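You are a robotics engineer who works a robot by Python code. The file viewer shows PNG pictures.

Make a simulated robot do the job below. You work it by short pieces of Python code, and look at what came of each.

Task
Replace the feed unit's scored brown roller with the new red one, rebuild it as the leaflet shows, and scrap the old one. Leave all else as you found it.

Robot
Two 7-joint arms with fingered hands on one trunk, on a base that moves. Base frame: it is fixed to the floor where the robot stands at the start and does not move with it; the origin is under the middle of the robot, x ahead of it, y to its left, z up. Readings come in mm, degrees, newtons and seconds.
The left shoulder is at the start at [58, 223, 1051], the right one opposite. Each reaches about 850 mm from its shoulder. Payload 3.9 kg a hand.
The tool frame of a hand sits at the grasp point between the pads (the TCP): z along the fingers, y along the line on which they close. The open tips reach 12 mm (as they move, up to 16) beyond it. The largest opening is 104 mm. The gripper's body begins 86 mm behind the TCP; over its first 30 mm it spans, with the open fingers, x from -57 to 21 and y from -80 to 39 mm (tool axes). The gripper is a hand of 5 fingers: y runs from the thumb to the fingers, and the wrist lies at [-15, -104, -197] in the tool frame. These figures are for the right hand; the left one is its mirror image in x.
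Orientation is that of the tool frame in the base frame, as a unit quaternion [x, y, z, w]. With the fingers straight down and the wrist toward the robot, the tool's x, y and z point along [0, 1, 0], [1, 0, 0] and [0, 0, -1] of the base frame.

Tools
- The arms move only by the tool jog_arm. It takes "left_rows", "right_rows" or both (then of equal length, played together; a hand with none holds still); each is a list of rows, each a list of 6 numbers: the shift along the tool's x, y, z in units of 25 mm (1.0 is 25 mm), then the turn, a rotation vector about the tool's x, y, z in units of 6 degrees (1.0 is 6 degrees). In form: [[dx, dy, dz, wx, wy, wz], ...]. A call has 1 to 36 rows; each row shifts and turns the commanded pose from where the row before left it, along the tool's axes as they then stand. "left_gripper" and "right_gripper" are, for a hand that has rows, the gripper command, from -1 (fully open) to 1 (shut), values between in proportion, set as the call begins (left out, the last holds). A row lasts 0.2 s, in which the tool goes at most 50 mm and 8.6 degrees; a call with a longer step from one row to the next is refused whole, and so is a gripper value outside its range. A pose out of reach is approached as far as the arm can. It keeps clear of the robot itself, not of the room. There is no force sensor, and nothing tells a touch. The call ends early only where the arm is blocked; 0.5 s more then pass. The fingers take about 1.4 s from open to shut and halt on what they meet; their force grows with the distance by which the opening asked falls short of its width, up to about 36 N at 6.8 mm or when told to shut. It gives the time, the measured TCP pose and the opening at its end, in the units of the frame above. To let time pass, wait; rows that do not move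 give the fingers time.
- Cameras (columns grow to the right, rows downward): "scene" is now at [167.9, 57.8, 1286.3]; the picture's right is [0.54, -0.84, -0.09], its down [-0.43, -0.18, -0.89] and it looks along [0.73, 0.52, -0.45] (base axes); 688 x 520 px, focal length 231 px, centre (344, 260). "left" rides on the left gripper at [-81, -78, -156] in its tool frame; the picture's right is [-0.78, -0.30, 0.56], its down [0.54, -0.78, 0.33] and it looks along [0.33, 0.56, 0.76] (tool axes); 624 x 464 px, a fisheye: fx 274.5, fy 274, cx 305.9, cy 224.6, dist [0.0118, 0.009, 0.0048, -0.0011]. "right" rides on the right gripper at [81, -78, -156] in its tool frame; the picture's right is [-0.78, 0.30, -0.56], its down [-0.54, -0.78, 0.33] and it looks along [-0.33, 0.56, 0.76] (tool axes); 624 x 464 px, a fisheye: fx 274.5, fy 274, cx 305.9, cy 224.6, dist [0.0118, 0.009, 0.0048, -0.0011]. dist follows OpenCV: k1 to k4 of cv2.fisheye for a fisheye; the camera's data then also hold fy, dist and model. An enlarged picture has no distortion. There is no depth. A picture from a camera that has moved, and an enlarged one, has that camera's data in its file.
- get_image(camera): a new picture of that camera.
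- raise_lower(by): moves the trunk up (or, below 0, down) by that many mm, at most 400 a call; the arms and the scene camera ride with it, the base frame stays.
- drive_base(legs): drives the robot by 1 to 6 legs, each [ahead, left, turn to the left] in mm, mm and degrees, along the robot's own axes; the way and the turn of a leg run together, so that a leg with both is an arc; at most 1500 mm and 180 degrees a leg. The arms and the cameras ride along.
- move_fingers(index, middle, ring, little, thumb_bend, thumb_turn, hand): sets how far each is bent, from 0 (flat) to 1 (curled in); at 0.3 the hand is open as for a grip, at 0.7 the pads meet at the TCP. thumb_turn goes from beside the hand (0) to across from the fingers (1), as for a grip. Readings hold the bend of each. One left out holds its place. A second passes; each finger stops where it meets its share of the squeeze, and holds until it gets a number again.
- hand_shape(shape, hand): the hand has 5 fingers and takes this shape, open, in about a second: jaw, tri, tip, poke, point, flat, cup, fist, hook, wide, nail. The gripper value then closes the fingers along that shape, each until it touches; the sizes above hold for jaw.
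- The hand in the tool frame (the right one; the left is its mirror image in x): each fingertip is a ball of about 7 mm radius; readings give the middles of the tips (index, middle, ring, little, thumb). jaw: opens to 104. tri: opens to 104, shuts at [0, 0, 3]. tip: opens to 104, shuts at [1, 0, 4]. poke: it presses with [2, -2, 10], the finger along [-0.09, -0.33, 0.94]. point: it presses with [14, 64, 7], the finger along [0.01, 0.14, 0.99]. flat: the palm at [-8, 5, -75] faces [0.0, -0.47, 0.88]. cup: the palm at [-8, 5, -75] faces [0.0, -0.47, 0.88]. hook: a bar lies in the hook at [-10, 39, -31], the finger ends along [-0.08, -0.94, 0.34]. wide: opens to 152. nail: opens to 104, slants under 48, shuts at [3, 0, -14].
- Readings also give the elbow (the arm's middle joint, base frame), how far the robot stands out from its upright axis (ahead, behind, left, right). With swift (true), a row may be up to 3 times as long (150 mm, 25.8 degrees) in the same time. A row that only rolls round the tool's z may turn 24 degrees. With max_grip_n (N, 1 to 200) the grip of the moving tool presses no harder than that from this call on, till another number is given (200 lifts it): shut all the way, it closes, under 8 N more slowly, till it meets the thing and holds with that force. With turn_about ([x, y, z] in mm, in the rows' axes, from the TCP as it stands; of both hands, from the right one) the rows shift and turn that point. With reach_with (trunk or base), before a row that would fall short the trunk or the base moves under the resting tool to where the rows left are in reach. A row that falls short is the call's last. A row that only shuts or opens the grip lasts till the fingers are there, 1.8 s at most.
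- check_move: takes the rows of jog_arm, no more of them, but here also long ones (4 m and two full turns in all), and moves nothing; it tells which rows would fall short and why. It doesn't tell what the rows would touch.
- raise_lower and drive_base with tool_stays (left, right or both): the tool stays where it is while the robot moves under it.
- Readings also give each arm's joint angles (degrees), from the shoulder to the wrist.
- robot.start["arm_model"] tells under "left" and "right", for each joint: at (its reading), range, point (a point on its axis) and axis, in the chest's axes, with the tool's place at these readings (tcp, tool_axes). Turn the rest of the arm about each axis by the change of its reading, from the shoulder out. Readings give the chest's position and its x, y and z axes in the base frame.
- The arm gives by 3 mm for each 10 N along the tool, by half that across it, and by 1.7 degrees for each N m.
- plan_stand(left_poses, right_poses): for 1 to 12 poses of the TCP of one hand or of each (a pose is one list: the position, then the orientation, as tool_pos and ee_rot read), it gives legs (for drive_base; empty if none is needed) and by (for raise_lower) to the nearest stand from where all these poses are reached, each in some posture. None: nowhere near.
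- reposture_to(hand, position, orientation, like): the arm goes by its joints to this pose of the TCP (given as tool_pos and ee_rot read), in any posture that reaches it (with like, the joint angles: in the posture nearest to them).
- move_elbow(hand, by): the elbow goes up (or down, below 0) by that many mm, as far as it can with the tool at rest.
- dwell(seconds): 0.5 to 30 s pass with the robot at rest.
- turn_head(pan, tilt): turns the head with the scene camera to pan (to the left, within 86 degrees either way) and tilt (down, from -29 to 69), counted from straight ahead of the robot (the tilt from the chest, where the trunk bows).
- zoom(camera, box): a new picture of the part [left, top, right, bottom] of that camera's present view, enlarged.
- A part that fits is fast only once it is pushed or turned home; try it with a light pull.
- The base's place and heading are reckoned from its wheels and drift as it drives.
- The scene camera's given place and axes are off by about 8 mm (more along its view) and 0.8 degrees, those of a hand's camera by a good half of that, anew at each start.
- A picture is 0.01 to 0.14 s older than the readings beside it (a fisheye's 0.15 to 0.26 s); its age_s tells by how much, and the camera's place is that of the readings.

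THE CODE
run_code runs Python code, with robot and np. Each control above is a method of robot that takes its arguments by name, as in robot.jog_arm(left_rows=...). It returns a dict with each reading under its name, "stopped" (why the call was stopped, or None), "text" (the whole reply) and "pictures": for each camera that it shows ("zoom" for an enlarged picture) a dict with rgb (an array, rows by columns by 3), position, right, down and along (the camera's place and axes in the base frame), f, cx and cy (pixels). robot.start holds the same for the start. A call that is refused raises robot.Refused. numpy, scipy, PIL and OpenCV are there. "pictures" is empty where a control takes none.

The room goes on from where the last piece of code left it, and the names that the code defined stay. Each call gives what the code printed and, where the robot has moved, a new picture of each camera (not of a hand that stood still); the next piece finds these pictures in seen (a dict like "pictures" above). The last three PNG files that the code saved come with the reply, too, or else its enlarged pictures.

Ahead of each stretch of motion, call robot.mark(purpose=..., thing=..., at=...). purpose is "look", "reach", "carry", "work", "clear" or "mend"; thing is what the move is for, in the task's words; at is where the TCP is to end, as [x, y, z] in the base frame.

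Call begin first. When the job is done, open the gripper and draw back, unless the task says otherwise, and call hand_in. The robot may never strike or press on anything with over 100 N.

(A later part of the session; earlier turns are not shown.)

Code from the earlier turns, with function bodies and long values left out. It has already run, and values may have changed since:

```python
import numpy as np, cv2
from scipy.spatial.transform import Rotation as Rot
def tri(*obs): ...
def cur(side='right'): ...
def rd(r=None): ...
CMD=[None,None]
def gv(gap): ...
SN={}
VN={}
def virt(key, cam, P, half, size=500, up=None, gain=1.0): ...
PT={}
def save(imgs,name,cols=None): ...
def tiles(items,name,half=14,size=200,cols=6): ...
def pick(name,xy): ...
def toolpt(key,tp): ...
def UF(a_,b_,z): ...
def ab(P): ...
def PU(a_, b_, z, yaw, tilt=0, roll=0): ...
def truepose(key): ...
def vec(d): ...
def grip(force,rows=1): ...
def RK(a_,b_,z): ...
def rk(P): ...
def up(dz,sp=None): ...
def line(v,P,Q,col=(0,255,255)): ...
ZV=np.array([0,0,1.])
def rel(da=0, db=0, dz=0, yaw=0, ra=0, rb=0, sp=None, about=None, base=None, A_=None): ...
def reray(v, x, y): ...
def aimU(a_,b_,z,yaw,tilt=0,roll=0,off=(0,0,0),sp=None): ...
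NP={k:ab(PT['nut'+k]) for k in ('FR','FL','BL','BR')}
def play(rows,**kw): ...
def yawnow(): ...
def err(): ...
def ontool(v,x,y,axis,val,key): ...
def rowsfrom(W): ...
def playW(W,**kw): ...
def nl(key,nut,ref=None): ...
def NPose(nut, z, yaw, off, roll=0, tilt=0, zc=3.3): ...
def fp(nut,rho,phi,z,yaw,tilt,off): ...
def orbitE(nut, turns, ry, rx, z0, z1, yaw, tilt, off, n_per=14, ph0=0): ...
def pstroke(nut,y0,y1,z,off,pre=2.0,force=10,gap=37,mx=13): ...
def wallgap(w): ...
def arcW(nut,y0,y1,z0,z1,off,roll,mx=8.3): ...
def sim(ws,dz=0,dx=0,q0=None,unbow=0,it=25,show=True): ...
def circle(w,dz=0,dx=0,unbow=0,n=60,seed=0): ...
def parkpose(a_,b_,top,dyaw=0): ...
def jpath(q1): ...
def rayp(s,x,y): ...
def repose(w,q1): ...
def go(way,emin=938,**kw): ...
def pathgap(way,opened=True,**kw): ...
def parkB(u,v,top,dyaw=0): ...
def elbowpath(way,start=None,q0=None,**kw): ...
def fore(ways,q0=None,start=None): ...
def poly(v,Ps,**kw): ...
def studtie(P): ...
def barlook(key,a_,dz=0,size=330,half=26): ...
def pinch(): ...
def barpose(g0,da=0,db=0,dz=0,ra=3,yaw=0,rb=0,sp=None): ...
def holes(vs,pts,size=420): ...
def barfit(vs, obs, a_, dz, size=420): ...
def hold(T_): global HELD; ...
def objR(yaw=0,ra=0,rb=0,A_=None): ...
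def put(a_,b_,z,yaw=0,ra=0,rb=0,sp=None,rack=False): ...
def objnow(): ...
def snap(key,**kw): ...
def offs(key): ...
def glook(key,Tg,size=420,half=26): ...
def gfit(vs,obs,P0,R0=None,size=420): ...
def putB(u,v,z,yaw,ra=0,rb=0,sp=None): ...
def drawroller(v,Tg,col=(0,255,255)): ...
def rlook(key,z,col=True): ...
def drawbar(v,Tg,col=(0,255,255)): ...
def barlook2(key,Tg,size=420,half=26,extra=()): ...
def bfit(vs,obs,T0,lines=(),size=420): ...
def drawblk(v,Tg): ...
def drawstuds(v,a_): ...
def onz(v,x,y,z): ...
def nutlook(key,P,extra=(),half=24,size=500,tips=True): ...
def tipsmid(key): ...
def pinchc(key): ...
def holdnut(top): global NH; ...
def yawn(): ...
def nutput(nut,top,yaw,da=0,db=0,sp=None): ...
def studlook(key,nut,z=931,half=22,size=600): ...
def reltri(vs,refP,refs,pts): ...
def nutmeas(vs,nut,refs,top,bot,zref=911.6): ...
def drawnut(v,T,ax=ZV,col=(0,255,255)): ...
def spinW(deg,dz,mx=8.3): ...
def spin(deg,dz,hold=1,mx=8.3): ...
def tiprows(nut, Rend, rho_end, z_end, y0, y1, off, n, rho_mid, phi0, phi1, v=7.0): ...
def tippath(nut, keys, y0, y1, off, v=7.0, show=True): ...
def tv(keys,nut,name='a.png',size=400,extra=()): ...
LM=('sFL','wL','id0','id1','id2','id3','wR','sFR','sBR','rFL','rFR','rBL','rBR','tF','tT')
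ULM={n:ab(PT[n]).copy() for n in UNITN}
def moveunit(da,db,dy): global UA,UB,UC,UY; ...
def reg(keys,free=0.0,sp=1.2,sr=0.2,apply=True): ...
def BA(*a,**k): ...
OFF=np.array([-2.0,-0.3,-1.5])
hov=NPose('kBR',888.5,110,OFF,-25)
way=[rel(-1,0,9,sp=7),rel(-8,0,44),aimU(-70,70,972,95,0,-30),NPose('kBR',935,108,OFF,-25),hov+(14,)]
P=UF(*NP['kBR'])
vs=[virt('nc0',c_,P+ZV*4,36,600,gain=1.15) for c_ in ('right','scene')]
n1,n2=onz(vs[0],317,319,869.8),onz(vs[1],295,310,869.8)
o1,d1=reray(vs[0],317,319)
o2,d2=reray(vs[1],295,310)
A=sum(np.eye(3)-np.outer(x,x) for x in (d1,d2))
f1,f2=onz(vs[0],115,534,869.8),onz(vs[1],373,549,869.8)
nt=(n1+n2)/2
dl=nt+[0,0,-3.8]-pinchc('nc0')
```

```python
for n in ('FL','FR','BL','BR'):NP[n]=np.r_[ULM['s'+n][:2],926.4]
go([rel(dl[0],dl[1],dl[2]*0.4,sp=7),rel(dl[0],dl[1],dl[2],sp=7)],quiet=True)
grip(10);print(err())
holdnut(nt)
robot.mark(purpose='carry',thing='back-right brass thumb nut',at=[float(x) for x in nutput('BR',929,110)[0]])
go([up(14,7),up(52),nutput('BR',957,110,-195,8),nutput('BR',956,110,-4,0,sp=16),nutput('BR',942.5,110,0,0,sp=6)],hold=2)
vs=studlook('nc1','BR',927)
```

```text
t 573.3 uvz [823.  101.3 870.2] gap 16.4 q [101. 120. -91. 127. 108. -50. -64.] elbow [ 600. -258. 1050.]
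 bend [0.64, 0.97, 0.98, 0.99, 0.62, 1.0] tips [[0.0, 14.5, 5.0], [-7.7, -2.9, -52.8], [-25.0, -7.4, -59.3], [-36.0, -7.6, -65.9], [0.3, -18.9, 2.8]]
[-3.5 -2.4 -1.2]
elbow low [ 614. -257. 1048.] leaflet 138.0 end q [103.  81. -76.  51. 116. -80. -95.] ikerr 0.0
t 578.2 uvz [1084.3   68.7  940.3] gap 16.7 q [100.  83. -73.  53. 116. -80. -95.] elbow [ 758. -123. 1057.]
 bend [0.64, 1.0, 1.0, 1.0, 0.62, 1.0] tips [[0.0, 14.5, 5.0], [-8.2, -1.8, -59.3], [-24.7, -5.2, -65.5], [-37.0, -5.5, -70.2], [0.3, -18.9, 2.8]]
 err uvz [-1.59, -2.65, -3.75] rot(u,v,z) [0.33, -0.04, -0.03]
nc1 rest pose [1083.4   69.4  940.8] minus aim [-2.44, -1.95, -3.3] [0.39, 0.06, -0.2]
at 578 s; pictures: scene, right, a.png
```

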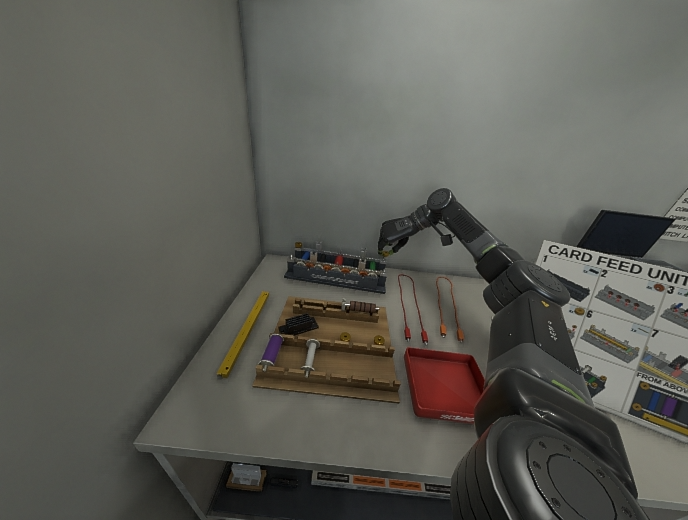

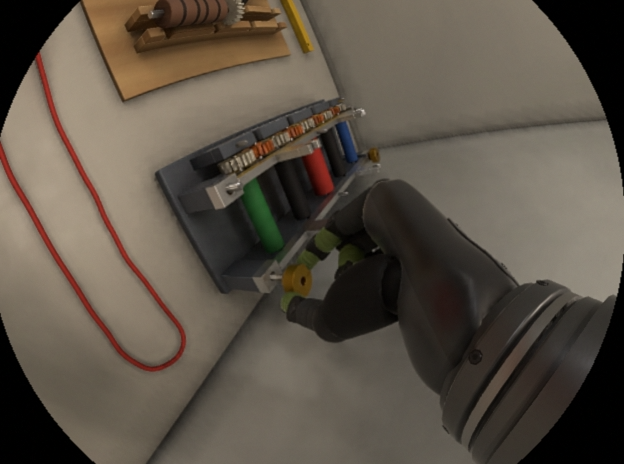

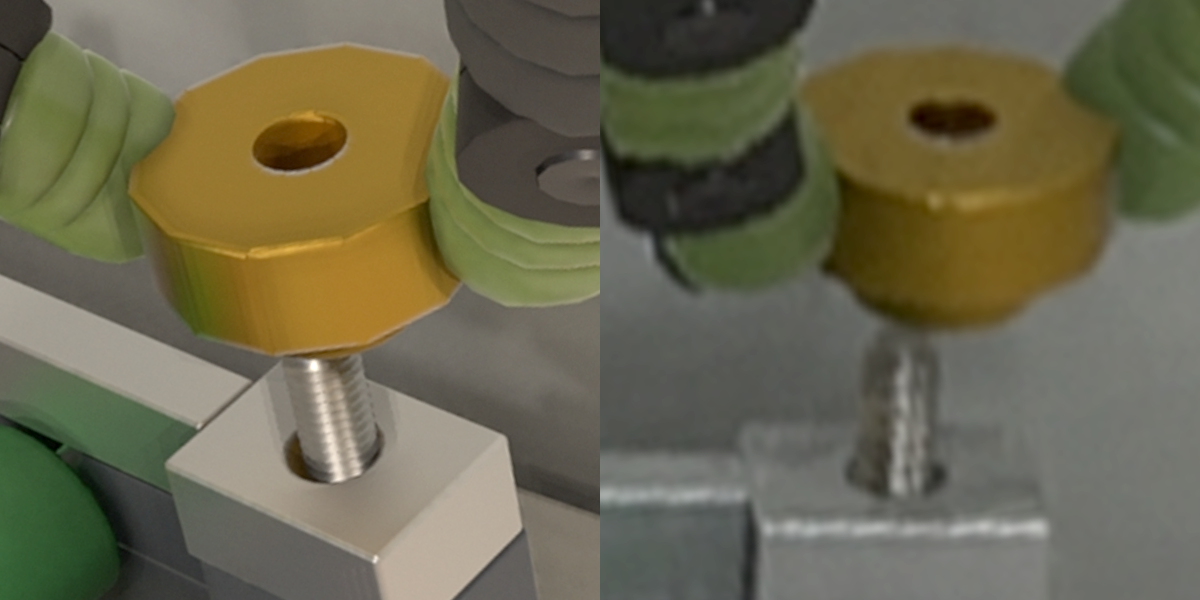

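```python
t,b_=nutmeas(vs,'BR',[(339,454),(303,476)],[(300,143),(353,118)],[(325,305),(340,293)])
def refshift(vs,refP,refs):
    out=[]
    for v,r_ in zip(vs,refs):
        o,dr=reray(v,*r_);sh=(refP-o)-dr*((refP-o)@dr);w=dict(v);w['rgb']=v['rgb'].copy();w['position']=v['position']+sh;out.append(w)
    return out
v2=refshift(vs,UF(*NP['BR'][:2],911.6),[(339,454),(303,476)])
for v in v2:
    drawnut(v,UF(*t));line(v,UF(*NP['BR'][:2],911.6),UF(*NP['BR'][:2],923.4),(255,0,0))
save(v2,'a.png')
```

```text
top [  0.6  -2.2 941.1] 0.13 bottom [ -0.1  -2.  927. ] 0.11
at 578 s; pictures: a.png
```

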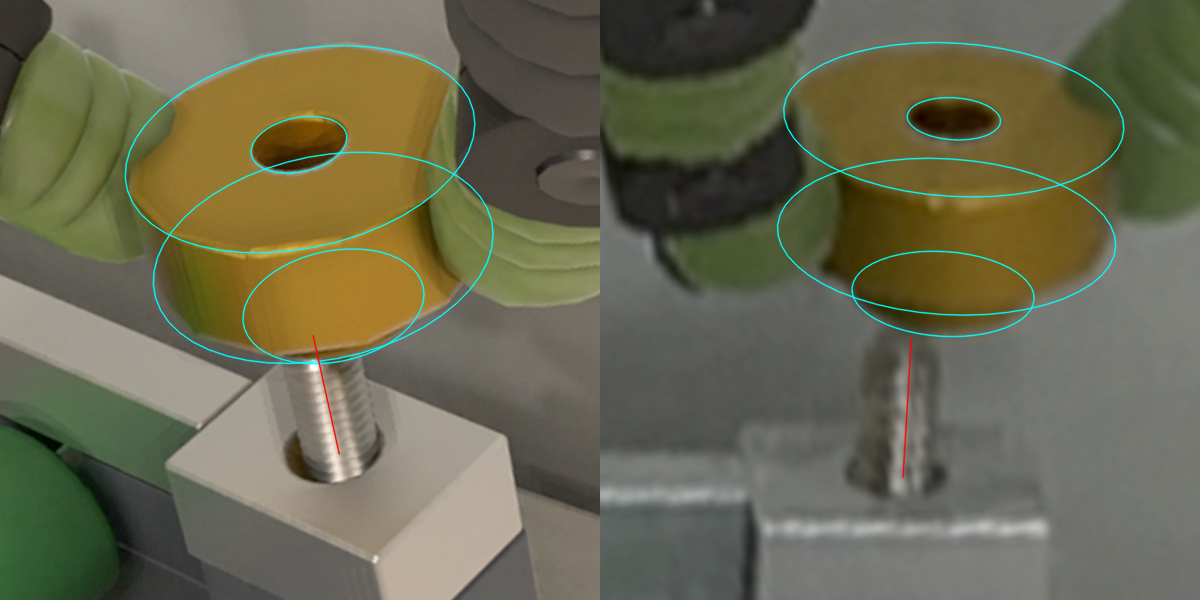

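```python
t,b_=nutmeas(vs,'BR',[(339,454),(296,476)],[(300,143),(353,118)],[(331,305),(341,288)])
holdnut(np.r_[(t[:2]+b_[:2])/2,t[2]+0.6])
go([nutput('BR',938.8,110,0,0.2,sp=1.5),nutput('BR',929.0,110,0,0.1,sp=3)],step=3,hold=2);print(err())
vs=studlook('nc2','BR',921)
```

```text
top [  0.2  -2.6 941.4] 0.18 bottom [ -0.1  -2.6 927.3] 0.13
elbow low [ 760. -121. 1056.] leaflet 134.0 end q [ 98.  82. -73.  52. 117. -78. -95.] ikerr 0.0
t 580.1 uvz [1083.9   71.1  928.5] gap 15.6 q [ 97.  83. -73.  54. 118. -77. -96.] elbow [ 756. -121. 1057.]
 bend [0.64, 1.0, 1.0, 1.0, 0.62, 1.0] tips [[0.0, 14.5, 5.0], [-7.2, -2.6, -58.9], [-24.7, -5.2, -65.5], [-37.0, -5.5, -70.2], [1.2, -18.3, 3.0]]
 err uvz [-2.18, -2.92, -2.53] rot(u,v,z) [0.35, -0.15, -0.14]
[-1.9 -3.1 -2.5]
nc2 rest pose [1083.2   70.6  929.6] minus aim [-2.79, -3.45, -1.43] [0.35, 0.04, -0.28]
at 580 s; pictures: scene, right, a.png
```

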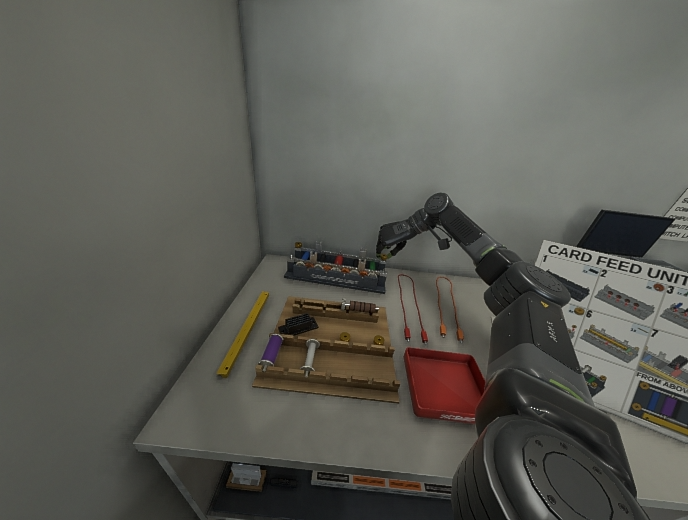

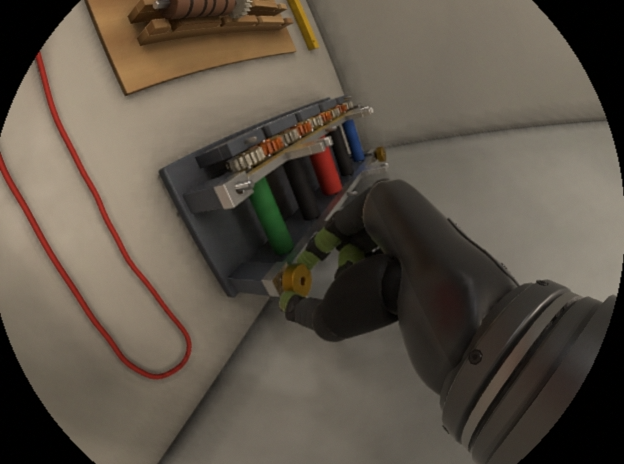

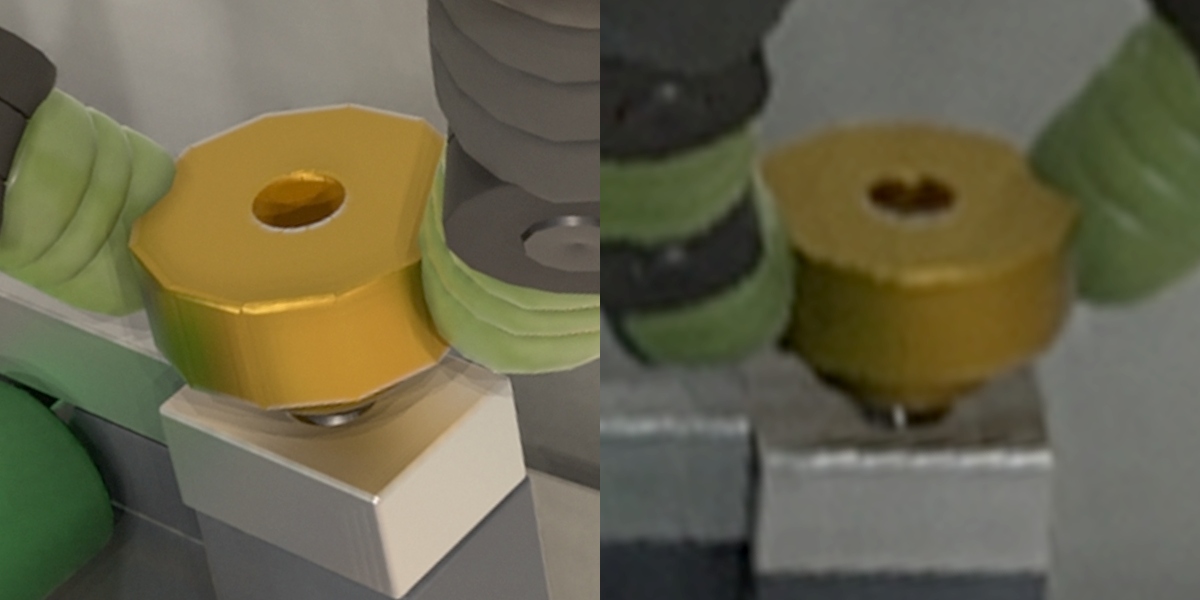

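```python
for k in ['b0','b1','b2','b3','b4','b5','nc1','nc2','na1','na2','na3','na4','na5','nb1','nb4']+['n%d'%i for i in range(10)]+['m%d'%i for i in range(12)]:
    s=SN[k];p,Rm=truepose(k);y=s['cmd'][1][:,1]
    print(k,'yaw',round(np.degrees(np.arctan2(y@UB,y@UA))),'pos',ab(s['cmd'][0]).round(),'gap',s['gap'],'off',vec(p-s['cmd'][0]).round(1),(k,'right') in VN)
```

```text
b0 yaw 22 pos [  38. -142.  945.] gap 40.0 off [-0.5  1.6 -1. ] True
b1 yaw 112 pos [  38. -146.  927.] gap 20.7 off [ 1.7  1.5 -1. ] False
b2 yaw 37 pos [  12. -165.  933.] gap 93.2 off [ 0.5  1.6 -0.8] False
b3 yaw 37 pos [   8. -169.  935.] gap 95.6 off [ 0.4  1.9 -0.9] False
b4 yaw 22 pos [  39. -144.  930.] gap 39.3 off [ 0.7  1.3 -1.7] False
b5 yaw 112 pos [  38. -146.  935.] gap 21.6 off [ 0.7  0.9 -3.3] False
nc1 yaw 110 pos [  39. -143.  944.] gap 16.7 off [-2.3 -2.1 -3.3] False
nc2 yaw 110 pos [  39. -140.  931.] gap 15.6 off [-2.5 -3.7 -1.4] False
na1 yaw 110 pos [ 30. 146. 942.] gap 17.2 off [-2.9 -0.5 -1.5] False
na2 yaw 110 pos [ 29. 147. 931.] gap 15.7 off [-0.7 -1.2 -2. ] False
na3 yaw 36 pos [ 32. 148. 930.] gap 15.1 off [-3.4 -0.8 -0.7] False
na4 yaw 12 pos [ -6. 137. 934.] gap 92.2 off [ 0.3 -0.7 -2.1] False
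na5 yaw 110 pos [ 30. 145. 928.] gap 37.5 off [-3.5 -1.8 -2.2] False
nb1 yaw 65 pos [ 33. 147. 928.] gap 38.1 off [-1.7 -0.9 -2. ] False
nb4 yaw 100 pos [ 38. 145. 928.] gap 38.3 off [-2.9 -0.4 -2.2] True
n0 yaw 2 pos [ -38. -145.  944.] gap 41.7 off [ 1.1  0.1 -0.1] True
n1 yaw 2 pos [ -38. -146.  930.] gap 18.4 off [ 0.7  1.3 -3.1] False
n2 yaw 47 pos [ -38. -146.  926.] gap 16.5 off [-0.6  1.9 -0.7] True
n3 yaw 47 pos [ -38. -146.  933.] gap 14.2 off [-1.6  2.7 -6.4] False
n4 yaw 102 pos [ -38. -146.  927.] gap 16.1 off [-3.1 -0.3 -0.5] False
n5 yaw 102 pos [ -40. -146.  931.] gap 16.3 off [-1.6 -0.1 -3.4] True
n6 yaw 97 pos [ -38. -146.  927.] gap 16.6 off [-0.  -0.6 -1.8] False
n7 yaw 98 pos [ -38. -146.  929.] gap 20.3 off [ 0.8 -0.5 -1.5] False
n8 yaw 98 pos [ -38. -146.  930.] gap 17.8 off [-0.3 -1.5 -0.4] False
n9 yaw 94 pos [-264. -135.  869.] gap 17.8 off [-1.  -2.4 -0.2] False
m0 yaw 17 pos [-78. 127. 943.] gap 92.2 off [-1.2 -0.4 -2.2] True
m1 yaw 37 pos [-70. 110. 933.] gap 92.2 off [-1.1 -0.8 -1.5] True
m2 yaw 37 pos [-75. 110. 934.] gap 97.9 off [-1.9 -1.2 -3. ] False
m3 yaw 0 pos [-45. 144. 929.] gap 36.1 off [-1.8 -0.1 -2.5] False
m4 yaw 85 pos [-45. 144. 929.] gap 17.1 off [-1.4 -0.5 -2. ] False
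m5 yaw 37 pos [-79. 118. 935.] gap 98.7 off [-0.7  0.2 -3.3] False
m6 yaw 37 pos [-80. 118. 936.] gap 91.9 off [-1.   0.4 -3.3] False
m7 yaw 37 pos [-80. 118. 937.] gap 99.1 off [-2.2  0.2 -2. ] False
m8 yaw 85 pos [-44. 144. 934.] gap 18.4 off [-1.5  0.6 -3.2] False
m9 yaw 85 pos [-44. 144. 937.] gap 18.4 off [-2.   0.8 -5.5] False
m10 yaw 86 pos [-44. 143. 934.] gap 16.5 off [-0.2  1.  -1.7] False
m11 yaw 92 pos [-270.  -55.  870.] gap 16.8 off [-0.8 -2.1  0.1] False
at 580 s; pictures: none, as the robot has not moved
```

```python
def spin2(deg,dz,da=0,db=0,hold=1,mx=8.3):
    W=spinW(deg,dz,mx);n=len(W);W=[(p+(UA*da+UB*db)*min(1,(k+1)/n*1.3),R_) for k,(p,R_) in enumerate(W)]
    t=robot.check_move(right_rows=rowsfrom(W))['text'][:200]
    assert t.startswith('every'),t
    print('wall',min(wallgap(w) for w in W));playW(W+[W[-1]]*hold);rd();p,Rm=cur();print(err(),'rot',vec(np.degrees(Rot.from_matrix(Rm@CMD[1].T).as_rotvec())).round(2))
robot.mark(purpose='work',thing='back-right brass thumb nut',at=[float(x) for x in CMD[0]])
spin2(-76,-1.6,-0.8,-2.2)
snap('nc3',rbox=None,sbox=None,rP=[UF(*NP['BR'][:2],919),PT['sFR'],PT['wR'],PT['id3'],PT['pinB']],sP=[UF(*NP['BR'][:2],915),PT['sFR'],PT['id0'],PT['rBR']])
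save([virt(k,c_,UF(*NP['BR'][:2],919),22,400,gain=1.3) for c_ in ('right','scene') for k in ('b0','b4','nc3')],'a.png',3)
tiles([(n,'nc3','scene') for n in ('sFR','id0','rBR')]+[(n,'nc3','right') for n in ('sFR','wR','id3')],'b.png',half=10,size=230)
```

```text
wall 11.6
t 582.8 uvz [1086.3   70.8  926.5] gap 17.0 q [ 92.  85. -71.  85.  55. -72.  14.] elbow [ 752. -132. 1053.]
 bend [0.63, 1.0, 1.0, 1.0, 0.62, 1.0] tips [[0.0, 14.5, 5.0], [-7.2, -2.6, -58.9], [-24.7, -5.2, -65.5], [-37.0, -5.5, -70.2], [-0.2, -17.7, 2.7]]
[-1.3 -1.7 -2.9] rot [ 0.9 -0.1  0.2]
nc3 rest pose [1086.4   70.6  927.4] minus aim [-1.42, -1.74, -2.04] [0.99, -0.29, -0.16]
at 583 s; pictures: scene, right, a.png, b.png
```

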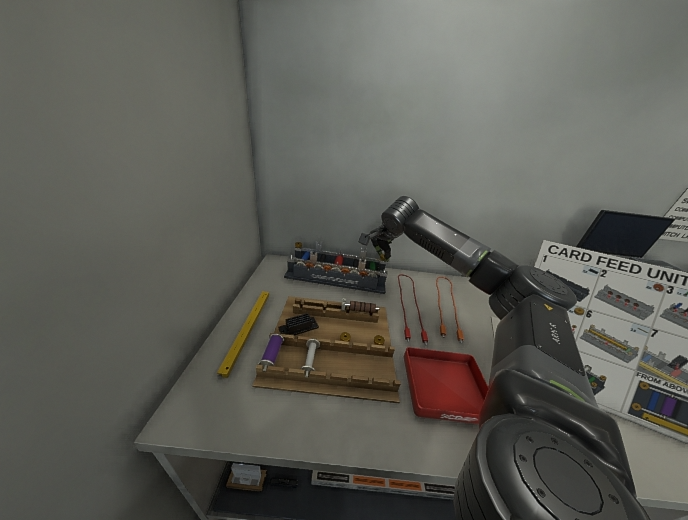

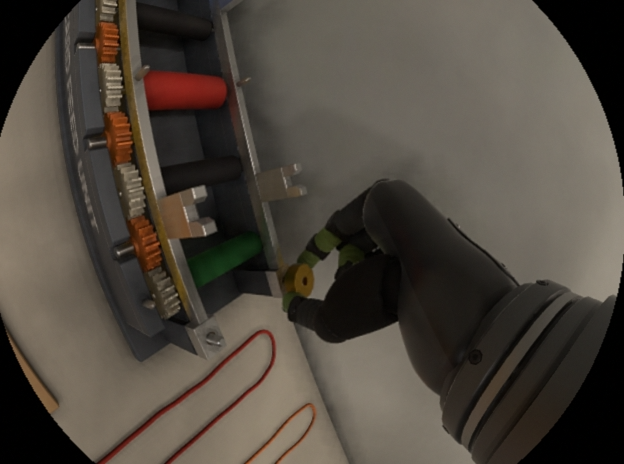

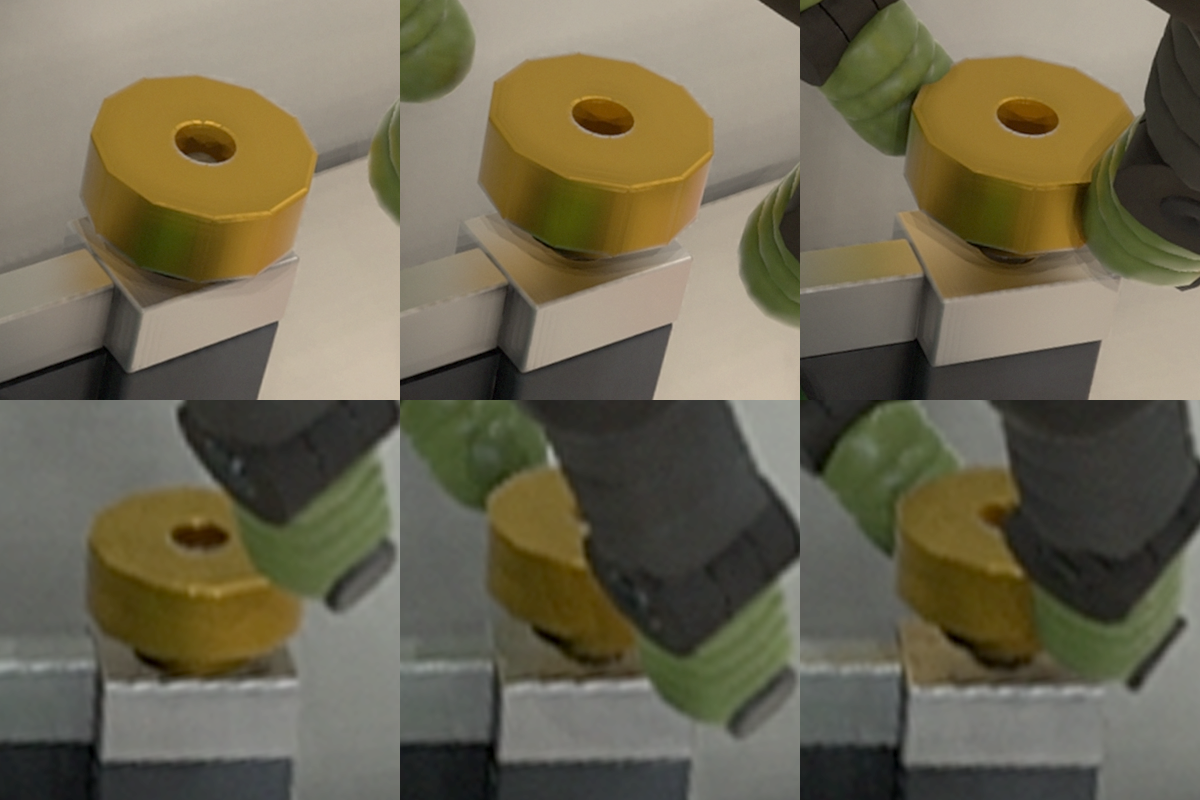

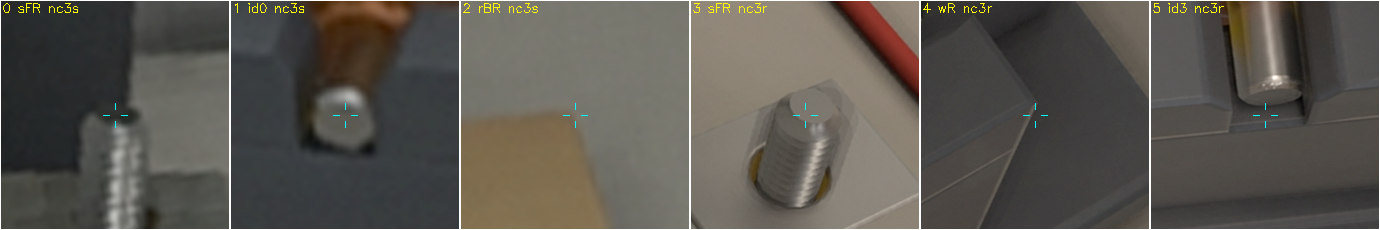

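```python
pick('b.png',[(116,114),(344,120),(568,111),(812,104),(1032,103),(1270,93)]);reg('nc3');offs('nc3')
OF2=np.array([-1.0,0.0,-1.2]);YO=30
W=tiprows('BR',PU(0,0,0,YO,6)[1],18,925.5,14.5,54,OF2,8,23,yawn(),YO)
R_=np.array(rowsfrom(W));print(np.linalg.norm(R_[:,:3],axis=1).max()*25,np.linalg.norm(R_[:,3:],axis=1).max()*6)
print(robot.check_move(right_rows=R_.tolist())['text'][:100])
```

```text
cost 10.4 unit [-0.0, -0.0, -0.0] worst [('rBR', 'nc3', 's', 0.53), ('id0', 'nc3', 's', 0.35), ('sFR', 'nc3', 's', 0.31)] {('nc3', 'right'): [-1.41, 1.48, -0.27, -0.19, 0.09, 0.62], ('nc3', 'scene'): [-0.15, -0.13, 0.1, 0.02, 0.01, -0.03]}
nc3 true [  38.6 -142.   927.1] true-aim [-2.17, -0.0, -2.3] rot [0.86, -0.07, 0.46]
wall [17, 19, 23, 26, 26, 27, 28, 30] thumb [[10.0, -163.0, 929.0], [-14.0, -177.0, 933.0], [-34.0, -188.0, 938.0], [-38.0, -189.0, 939.0]]
7.007159820231871 4.04313856152025
every row is in reach
right fingertips at the last pose, as now bent (base frame): [[962.0, 459.0, 9
at 583 s; pictures: scene
```

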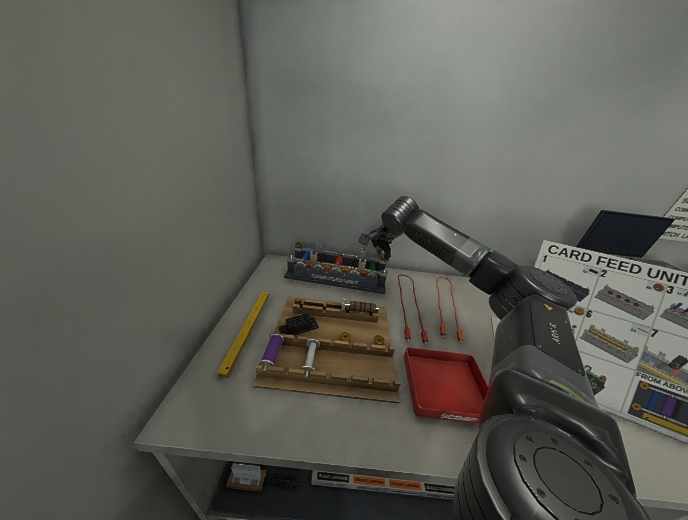

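```python
OF2=np.array([-1.5,0.3,-0.9]);YO=30
W=tiprows('BR',PU(0,0,0,YO,6)[1],16,925.5,14.5,54,OF2,9,23,yawn(),YO)
robot.mark(purpose='work',thing='back-right brass thumb nut',at=[float(x) for x in fp('BR',14,YO,923.6,YO,6,OF2)[0]])
playW(W+[fp('BR',14,YO,925.5,YO,6,OF2)],right_gripper=gv(97));rd()
W=orbitE('BR',-4,13.9,11.6,925.5,923.6,YO,6,OF2)
playW(W+[W[-1]]);rd();print(err())
snap('nc4',rbox=None,sbox=None,rP=[UF(*NP['BR'][:2],919),PT['sFR'],PT['wR'],PT['id3']],sP=[UF(*NP['BR'][:2],915),PT['sFR'],PT['id0'],PT['rBR']])
save([virt(k,c_,UF(*NP['BR'][:2],919),20,400,gain=1.3) for c_ in ('scene','right') for k in ('b2','b3','nc4')],'a.png',3)
tiles([(n,'nc4','scene') for n in ('sFR','id0','rBR')]+[(n,'nc4','right') for n in ('sFR','wR','id3')],'b.png',half=10,size=230)
```

```text
wall [17, 20, 23, 26, 26, 27, 27, 29, 32] thumb [[10.0, -164.0, 929.0], [-13.0, -177.0, 932.0], [-33.0, -188.0, 936.0], [-37.0, -189.0, 938.0]]
t 585.2 uvz [1049.2   52.7  932.1] gap 99.5 q [ 93.  90. -67.  78.  81. -76.  11.] elbow [ 733. -155. 1057.]
 bend [0.3, 0.93, 0.95, 0.96, 0.33, 0.97] tips [[-0.1, 59.1, 2.0], [-9.0, -4.2, -47.6], [-25.5, -7.0, -55.5], [-36.4, -7.9, -60.8], [0.0, -55.8, 3.6]]
t 597.7 uvz [1049.6   50.3  930.2] gap 92.5 q [ 88.  90. -62.  78.  81. -75.  11.] elbow [ 733. -153. 1060.]
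 bend [0.3, 0.93, 0.95, 0.96, 0.33, 0.97] tips [[-0.1, 60.3, 2.7], [-9.0, -4.2, -47.6], [-25.5, -7.0, -55.5], [-36.4, -7.9, -60.8], [-0.3, -55.4, 2.8]]
[-1.1 -2.3 -3.9]
nc4 rest pose [1049.4   49.8  929.7] minus aim [-1.4, -2.73, -4.38] [0.5, 0.28, 0.07]
at 598 s; pictures: scene, right, a.png, b.png
```

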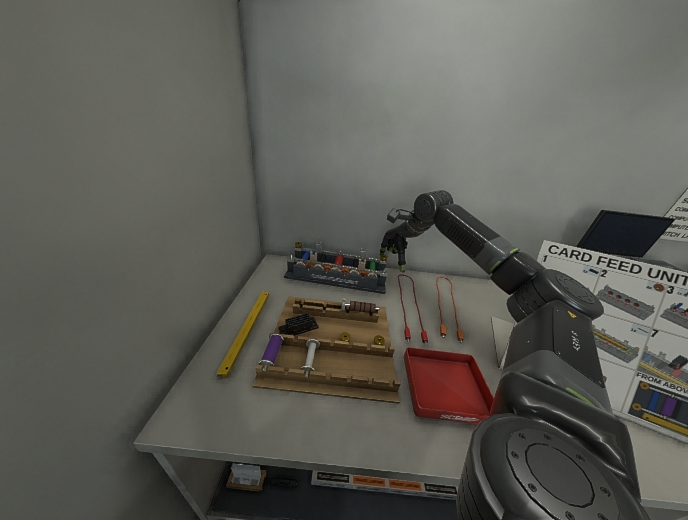

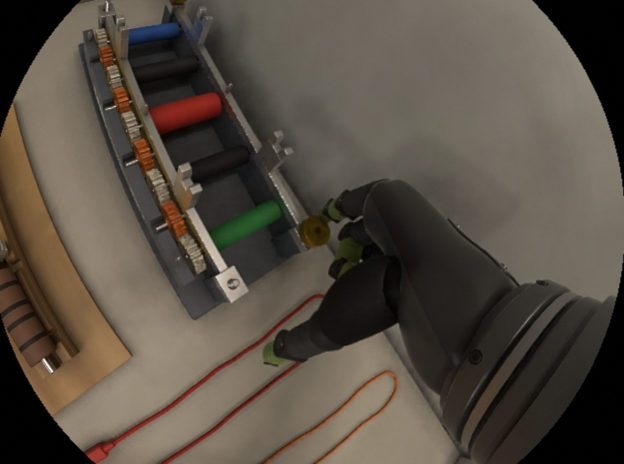

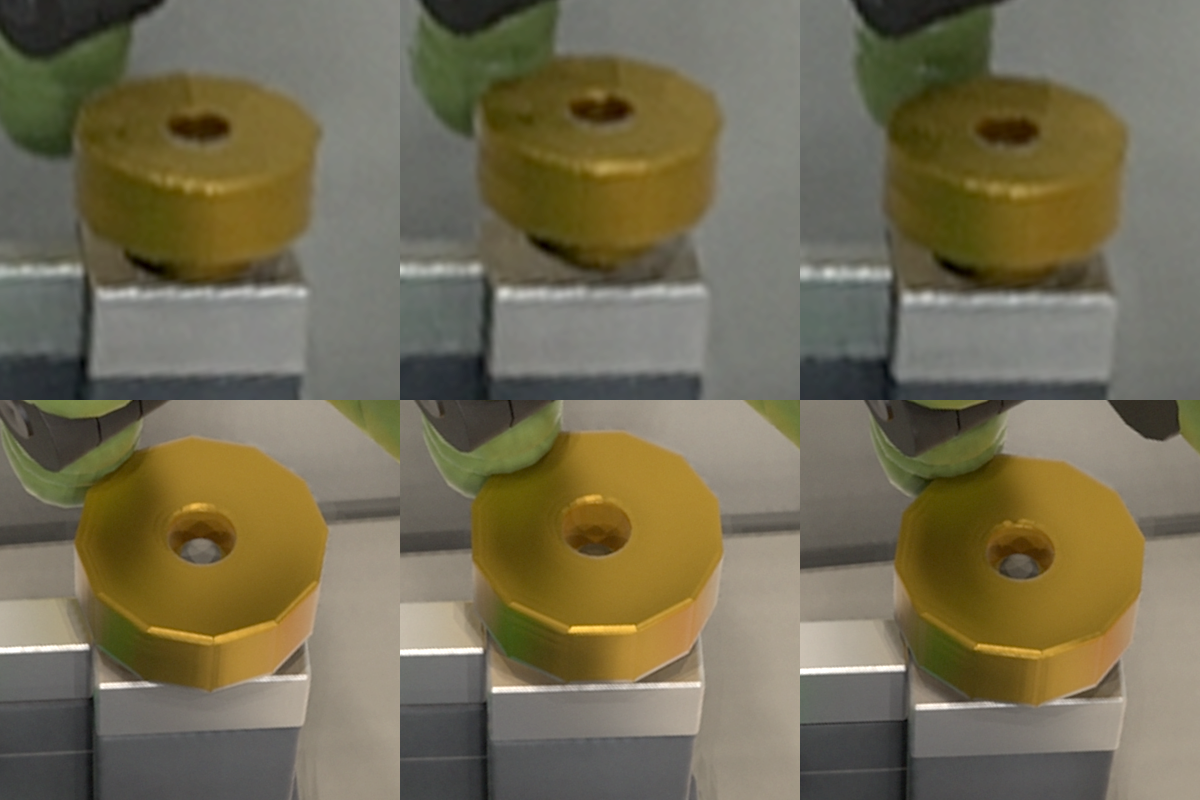

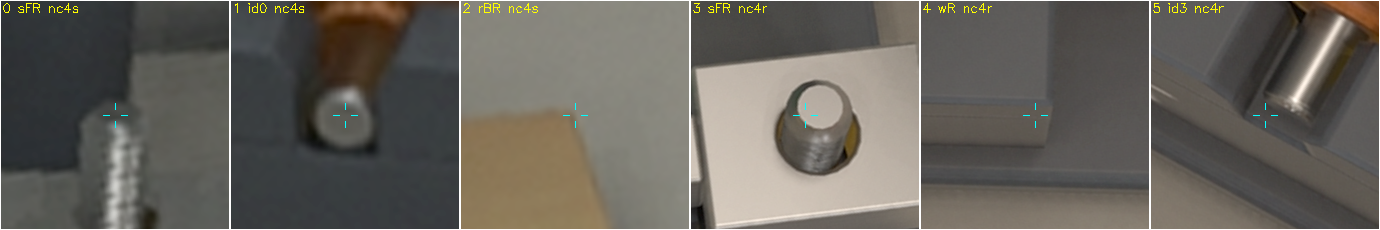

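```python
pick('b.png',[(113,107),(344,120),(568,110),(821,106),(1052,103),(1289,110)]);reg('nc4');offs('nc4')
OF3=np.array([-1.5,-0.3,-2.6])
W=orbitE('BR',-1,13.9,11.6,922.3,923.0,YO,6,OF2*0.5+OF3*0.5,n_per=13)+[fp('BR',20,YO,923.4,YO,6,OF3),fp('BR',27,YO+3,923.4,YO+2,5,OF3)]
print(np.abs(np.array(rowsfrom(W))[:,:3]).max()*25)
playW(W)
OFF=np.array([-2.0,-0.5,-2.4])
W=tiprows('BR',PU(0,0,0,62,0,-25)[1],26,922.0,54,26,OFF,7,27.5,YO+3,62)
W[-1]=NPose('BR',925.8,62,OFF,-25)
R_=np.array(rowsfrom(W));print(np.linalg.norm(R_[:,:3],axis=1).max()*25,np.linalg.norm(R_[:,3:],axis=1).max()*6)
playW(W+[W[-1]]*2,right_gripper=gv(38));rd();print(err())
snap('nc5',rbox=None,sbox=None,rP=[UF(*NP['BR'][:2],922),PT['sFR'],PT['wR'],PT['id3']],sP=[UF(*NP['BR'][:2],915),PT['sFR'],PT['id0'],PT['rBR']])
save([virt('nc5',c_,UF(*NP['BR'][:2],919),30,500,gain=1.3) for c_ in ('scene','right')],'a.png',2)
tiles([(n,'nc5','scene') for n in ('sFR','id0','rBR')]+[(n,'nc5','right') for n in ('sFR','nutBR','id3')],'b.png',half=10,size=230)
```

```text
cost 5.3 unit [0.0, -0.0, 0.0] worst [('id0', 'nc4', 's', 0.52), ('sFR', 'nc4', 's', 0.42), ('rBR', 'nc4', 's', 0.4)] {('nc4', 'right'): [-1.46, 1.31, 0.77, -0.05, 0.09, 0.18], ('nc4', 'scene'): [-0.12, -0.14, 0.07, 0.05, 0.03, -0.05]}
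nc4 true [   3.3 -165.8  930.5] true-aim [-2.17, -1.14, -3.6] rot [0.46, 0.42, 0.25]
6.906060177320141
wall [17, 13, 8, 4, 7, 11, 13] thumb [[-1.0, -177.0, 932.0], [24.0, -162.0, 928.0], [27.0, -165.0, 926.0]]
7.4229924178202396 7.113949878293518
t 604.1 uvz [1082.9   71.4  925.9] gap 36.1 q [ 82.  91. -62.  83.  79. -58. -23.] elbow [ 731. -162. 1057.]
 bend [0.55, 0.93, 0.95, 0.96, 0.56, 1.0] tips [[0.4, 26.1, 4.6], [-9.1, -3.8, -47.8], [-25.5, -7.0, -55.5], [-35.2, -8.4, -62.2], [-0.1, -27.0, 2.7]]
[-2.7 -0.1 -2. ]
nc5 rest pose [1083.4   71.6  924.5] minus aim [-2.25, 0.32, -3.39] [0.6, 0.22, -0.13]
at 604 s; pictures: scene, right, a.png, b.png
```

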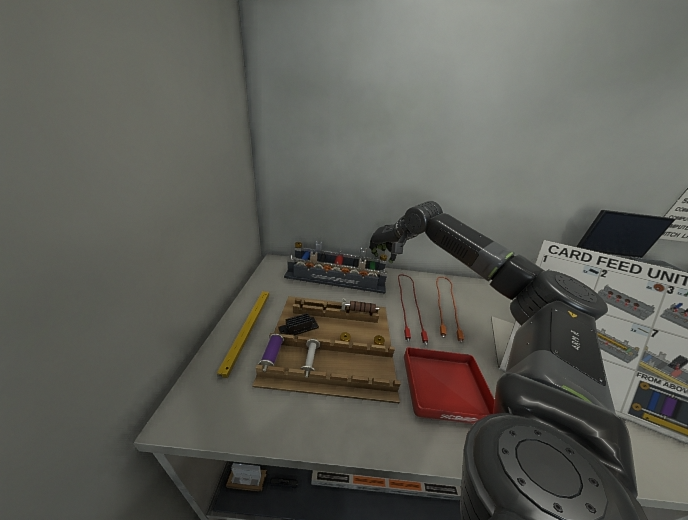

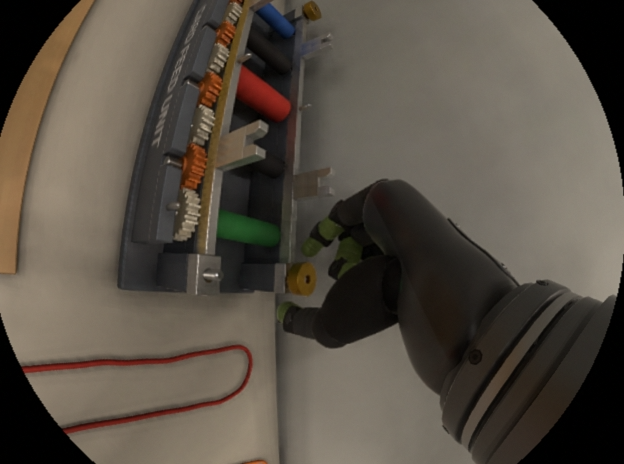

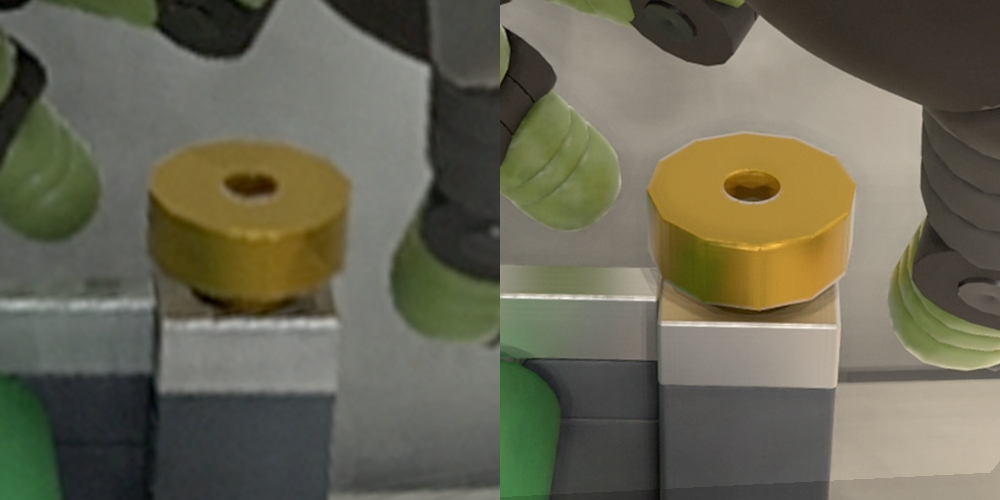

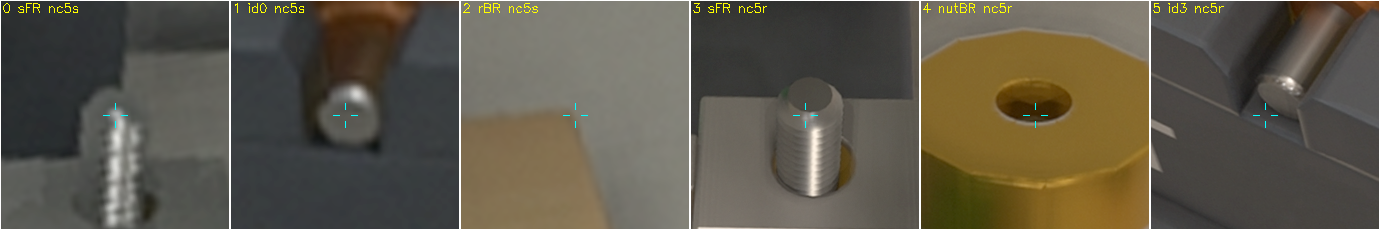

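```python
def regtiles(key,rn=(),sn=('sFL','nutBL','id0','id2','id3','wR','sFR','nutBR','rFL','rBL','rFR','rBR'),extra=()):
    snap(key,rbox=None,sbox=None,rP=[PT[n] for n in rn]+list(extra),sP=[PT[n] for n in sn]+list(extra))
    tiles([(n,key,'scene') for n in sn]+[(n,key,'right') for n in rn],'b.png',half=10,size=230)
for n in ('FL','FR','BL','BR'):ULM['nut'+n]=np.r_[ULM['s'+n][:2],926.4];PT['nut'+n]=UF(*ULM['nut'+n])
regtiles('nc6',('sFR','nutBR','id3','id2','wR','nutBL'))
```

```text
nc6 rest pose [1083.4   71.6  924.5] minus aim [-2.25, 0.32, -3.39] [0.6, 0.22, -0.13]
at 604 s; pictures: b.png
```

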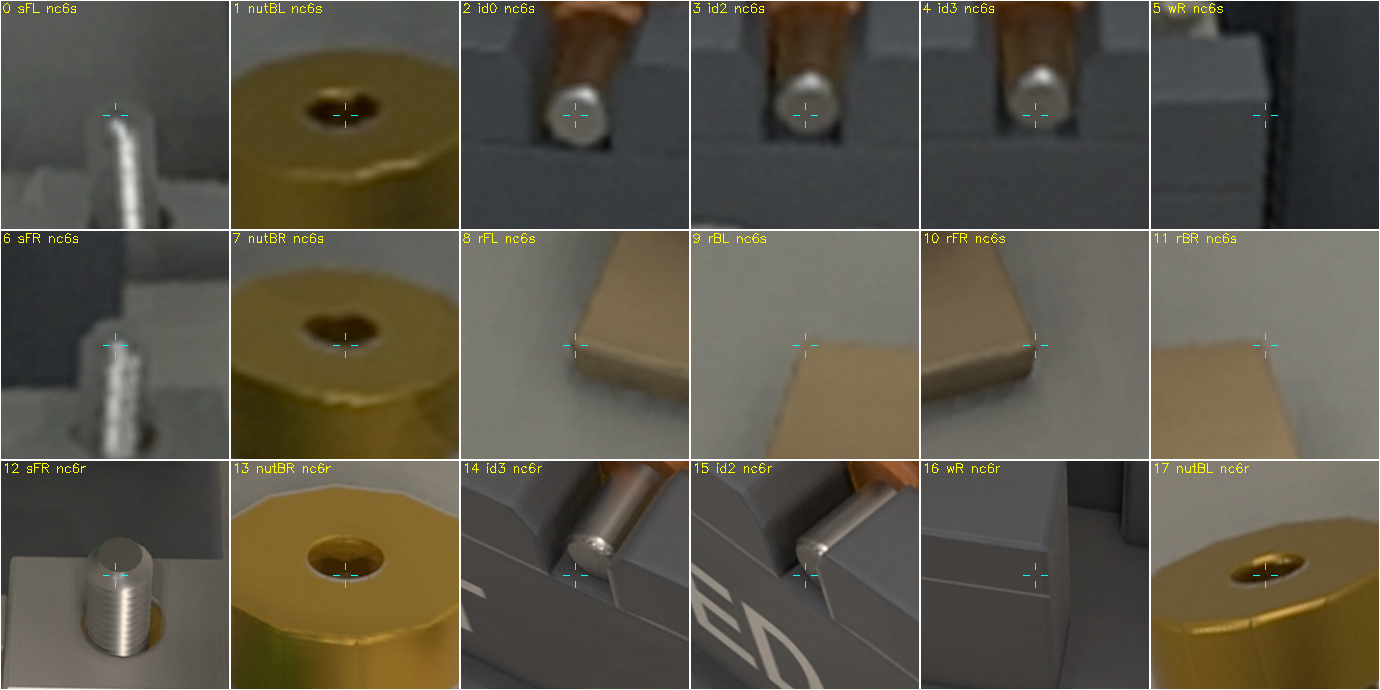

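```python
pick('b.png',[(119,108),(342,110),(578,117),(807,105),(1040,99),(1269,99),(111,325),(341,329),(574,342),(804,344),(1035,342),(1262,340),(120,555),(345,557),(590,554),(812,558),(1047,551),(1268,568)])
reg('nc6',free=3);offs('nc6');print('pinch',pinchc('nc6'),'tips',[ab(toolpt('nc6',SN['nc6']['tips'][k])).round(1) for k in (0,4)],NP['BR'])
```

```text
cost 13.4 unit [1.04, -0.17, 0.35] worst [('id0', 'nc6', 's', 0.74), ('id2', 'nc6', 'r', 0.51), ('sFR', 'nc6', 's', 0.44)] {('nc6', 'right'): [-0.08, 0.03, -0.58, 0.06, -0.26, 0.04], ('nc6', 'scene'): [0.06, -0.14, -0.12, 0.02, 0.02, -0.03]}
unit now vs first 4.51 0.22 -1.33
nc6 true [  34.4 -143.1  923.9] true-aim [-2.33, 0.21, -3.97] rot [0.56, -0.01, -0.09]
pinch [  35.4 -143.6  920.8] tips [array([  48.3, -120.9,  919.8]), array([  22.7, -167.4,  921.3])] [  37.9 -144.4  926.4]
at 604 s; pictures: none, as the robot has not moved
```

```python
robot.mark(purpose='work',thing='back-right brass thumb nut',at=[float(x) for x in rel(3,-0.9,1.3)[0]])
playW([rel(3.0,-0.9,1.3)],right_gripper=gv(30));grip(18);print(err())
spin2(-21,0,mx=6.5)
snap('nc7',rbox=None,sbox=None,rP=[PT['nutBR']],sP=[PT['nutBR']])
tv(['nc6','nc7'],'BR',size=600)
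```

```text
t 606.4 uvz [1084.8   69.7  925.8] gap 20.9 q [ 82.  91. -62.  82.  79. -58. -23.] elbow [ 733. -161. 1056.]
 bend [0.63, 0.97, 0.99, 1.0, 0.64, 1.0] tips [[0.4, 16.1, 2.8], [-7.5, -3.3, -53.5], [-25.5, -7.3, -60.7], [-36.0, -8.2, -66.8], [-0.3, -15.1, 3.0]]
[-3.7 -0.8 -3.4]
wall 10.2
t 607.9 uvz [1087.6   70.   926.4] gap 20.0 q [ 82.  87. -60.  85.  60. -68.   5.] elbow [ 745. -142. 1053.]
 bend [0.64, 1.0, 1.0, 1.0, 0.63, 1.0] tips [[0.8, 16.2, 2.9], [-8.7, -2.4, -59.1], [-25.3, -4.7, -65.1], [-36.9, -5.9, -70.2], [-1.7, -16.1, 2.5]]
[-1.  -0.7 -2.8] rot [0.6 0.3 0.6]
nc7 rest pose [1086.9   69.8  924.9] minus aim [-1.76, -0.79, -4.33] [0.77, 0.22, 0.36]
at 608 s; pictures: scene, right, a.png
```

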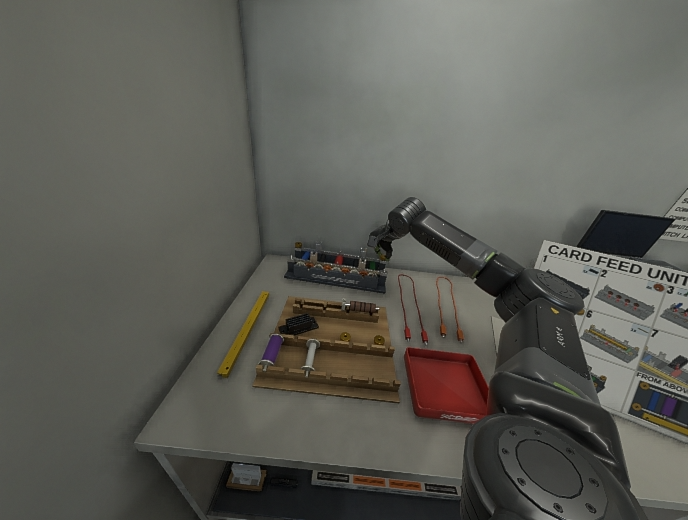

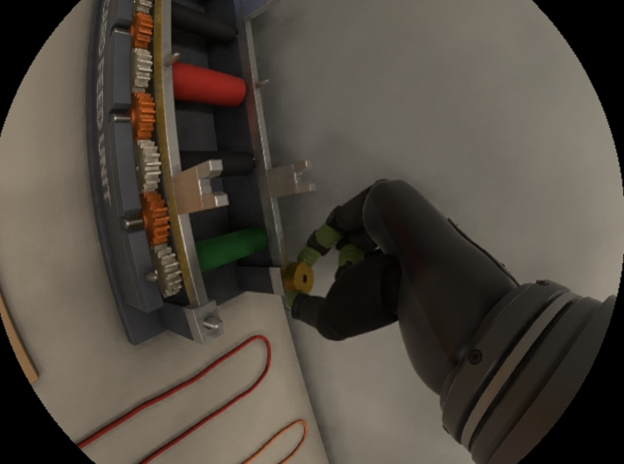

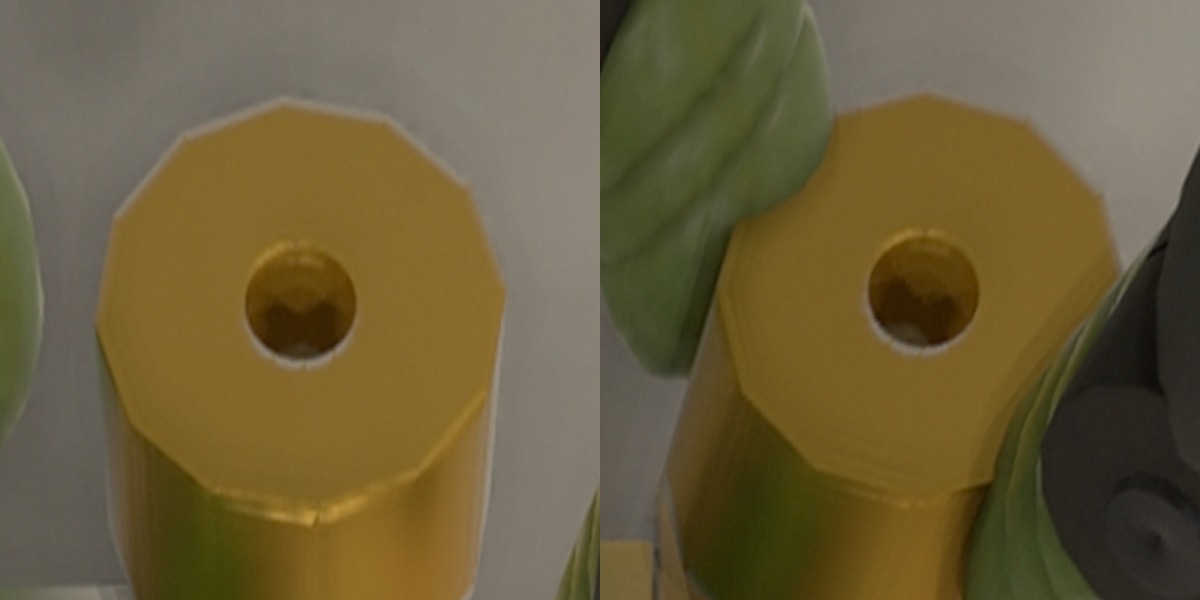

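```python
NP['kFR']=ab(RK(69.2,-107,869.9));print(NP['kFR'])
OFF=np.array([-2.0,-1.6,-2.0])
hov=NPose('kFR',888.5,96,OFF,0)
way=[rel(0,0,9,sp=7),rel(-6,-2,42),aimU(-90,-150,968,65,0,-12),NPose('kFR',935,92,OFF,0),hov+(14,)]
fore([way]);pathgap(way,opened=False)
robot.mark(purpose='clear',thing='back-right brass thumb nut',at=[float(x) for x in way[1][0]])
play([[0]*6]*2,right_gripper=gv(38))
robot.mark(purpose='reach',thing='front-right brass thumb nut',at=[float(x) for x in NPose('kFR',869.3,96,OFF,0)[0]])
go(way,hold=2)
P=UF(*NP['kFR'])
regtiles('nd0',('rFR','rBR'),extra=[P,RK(67,-27,870)])
vs=[virt('nd0',c_,P+ZV*4,36,600,gain=1.15) for c_ in ('right','scene')];save(vs,'a.png')
```

```text
[-264.4 -135.2  869.9]
  low [ 749. -138. 1049.] end [ 630. -248. 1076.] [ 90. 114. -77. 123. 118. -62. -39.] err 0.0
wall gaps [11, 13, 17, 40, 68, 95, 124, 154, 186, 219, 251, 279, 298, 300, 300, 299, 299] camera to left wall 368
elbow low [ 750. -138. 1049.] leaflet 133.0 end q [ 90. 114. -77. 123. 118. -62. -39.] ikerr 0.0
t 613.6 uvz [786.3 102.1 888.5] gap 38.1 q [ 92. 115. -79. 123. 118. -62. -40.] elbow [ 626. -246. 1074.]
 bend [0.55, 0.93, 0.95, 0.96, 0.55, 1.0] tips [[0.2, 26.0, 3.9], [-7.7, -3.3, -47.2], [-25.4, -7.1, -55.3], [-35.7, -8.2, -62.6], [0.5, -26.5, 2.9]]
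 err uvz [-1.54, -0.27, -2.0] rot(u,v,z) [0.51, 0.26, -0.08]
nd0 rest pose [784.4 101.  888.9] minus aim [-3.45, -1.3, -1.63] [0.57, 0.25, -0.23]
at 614 s; pictures: scene, right, b.png, a.png
```

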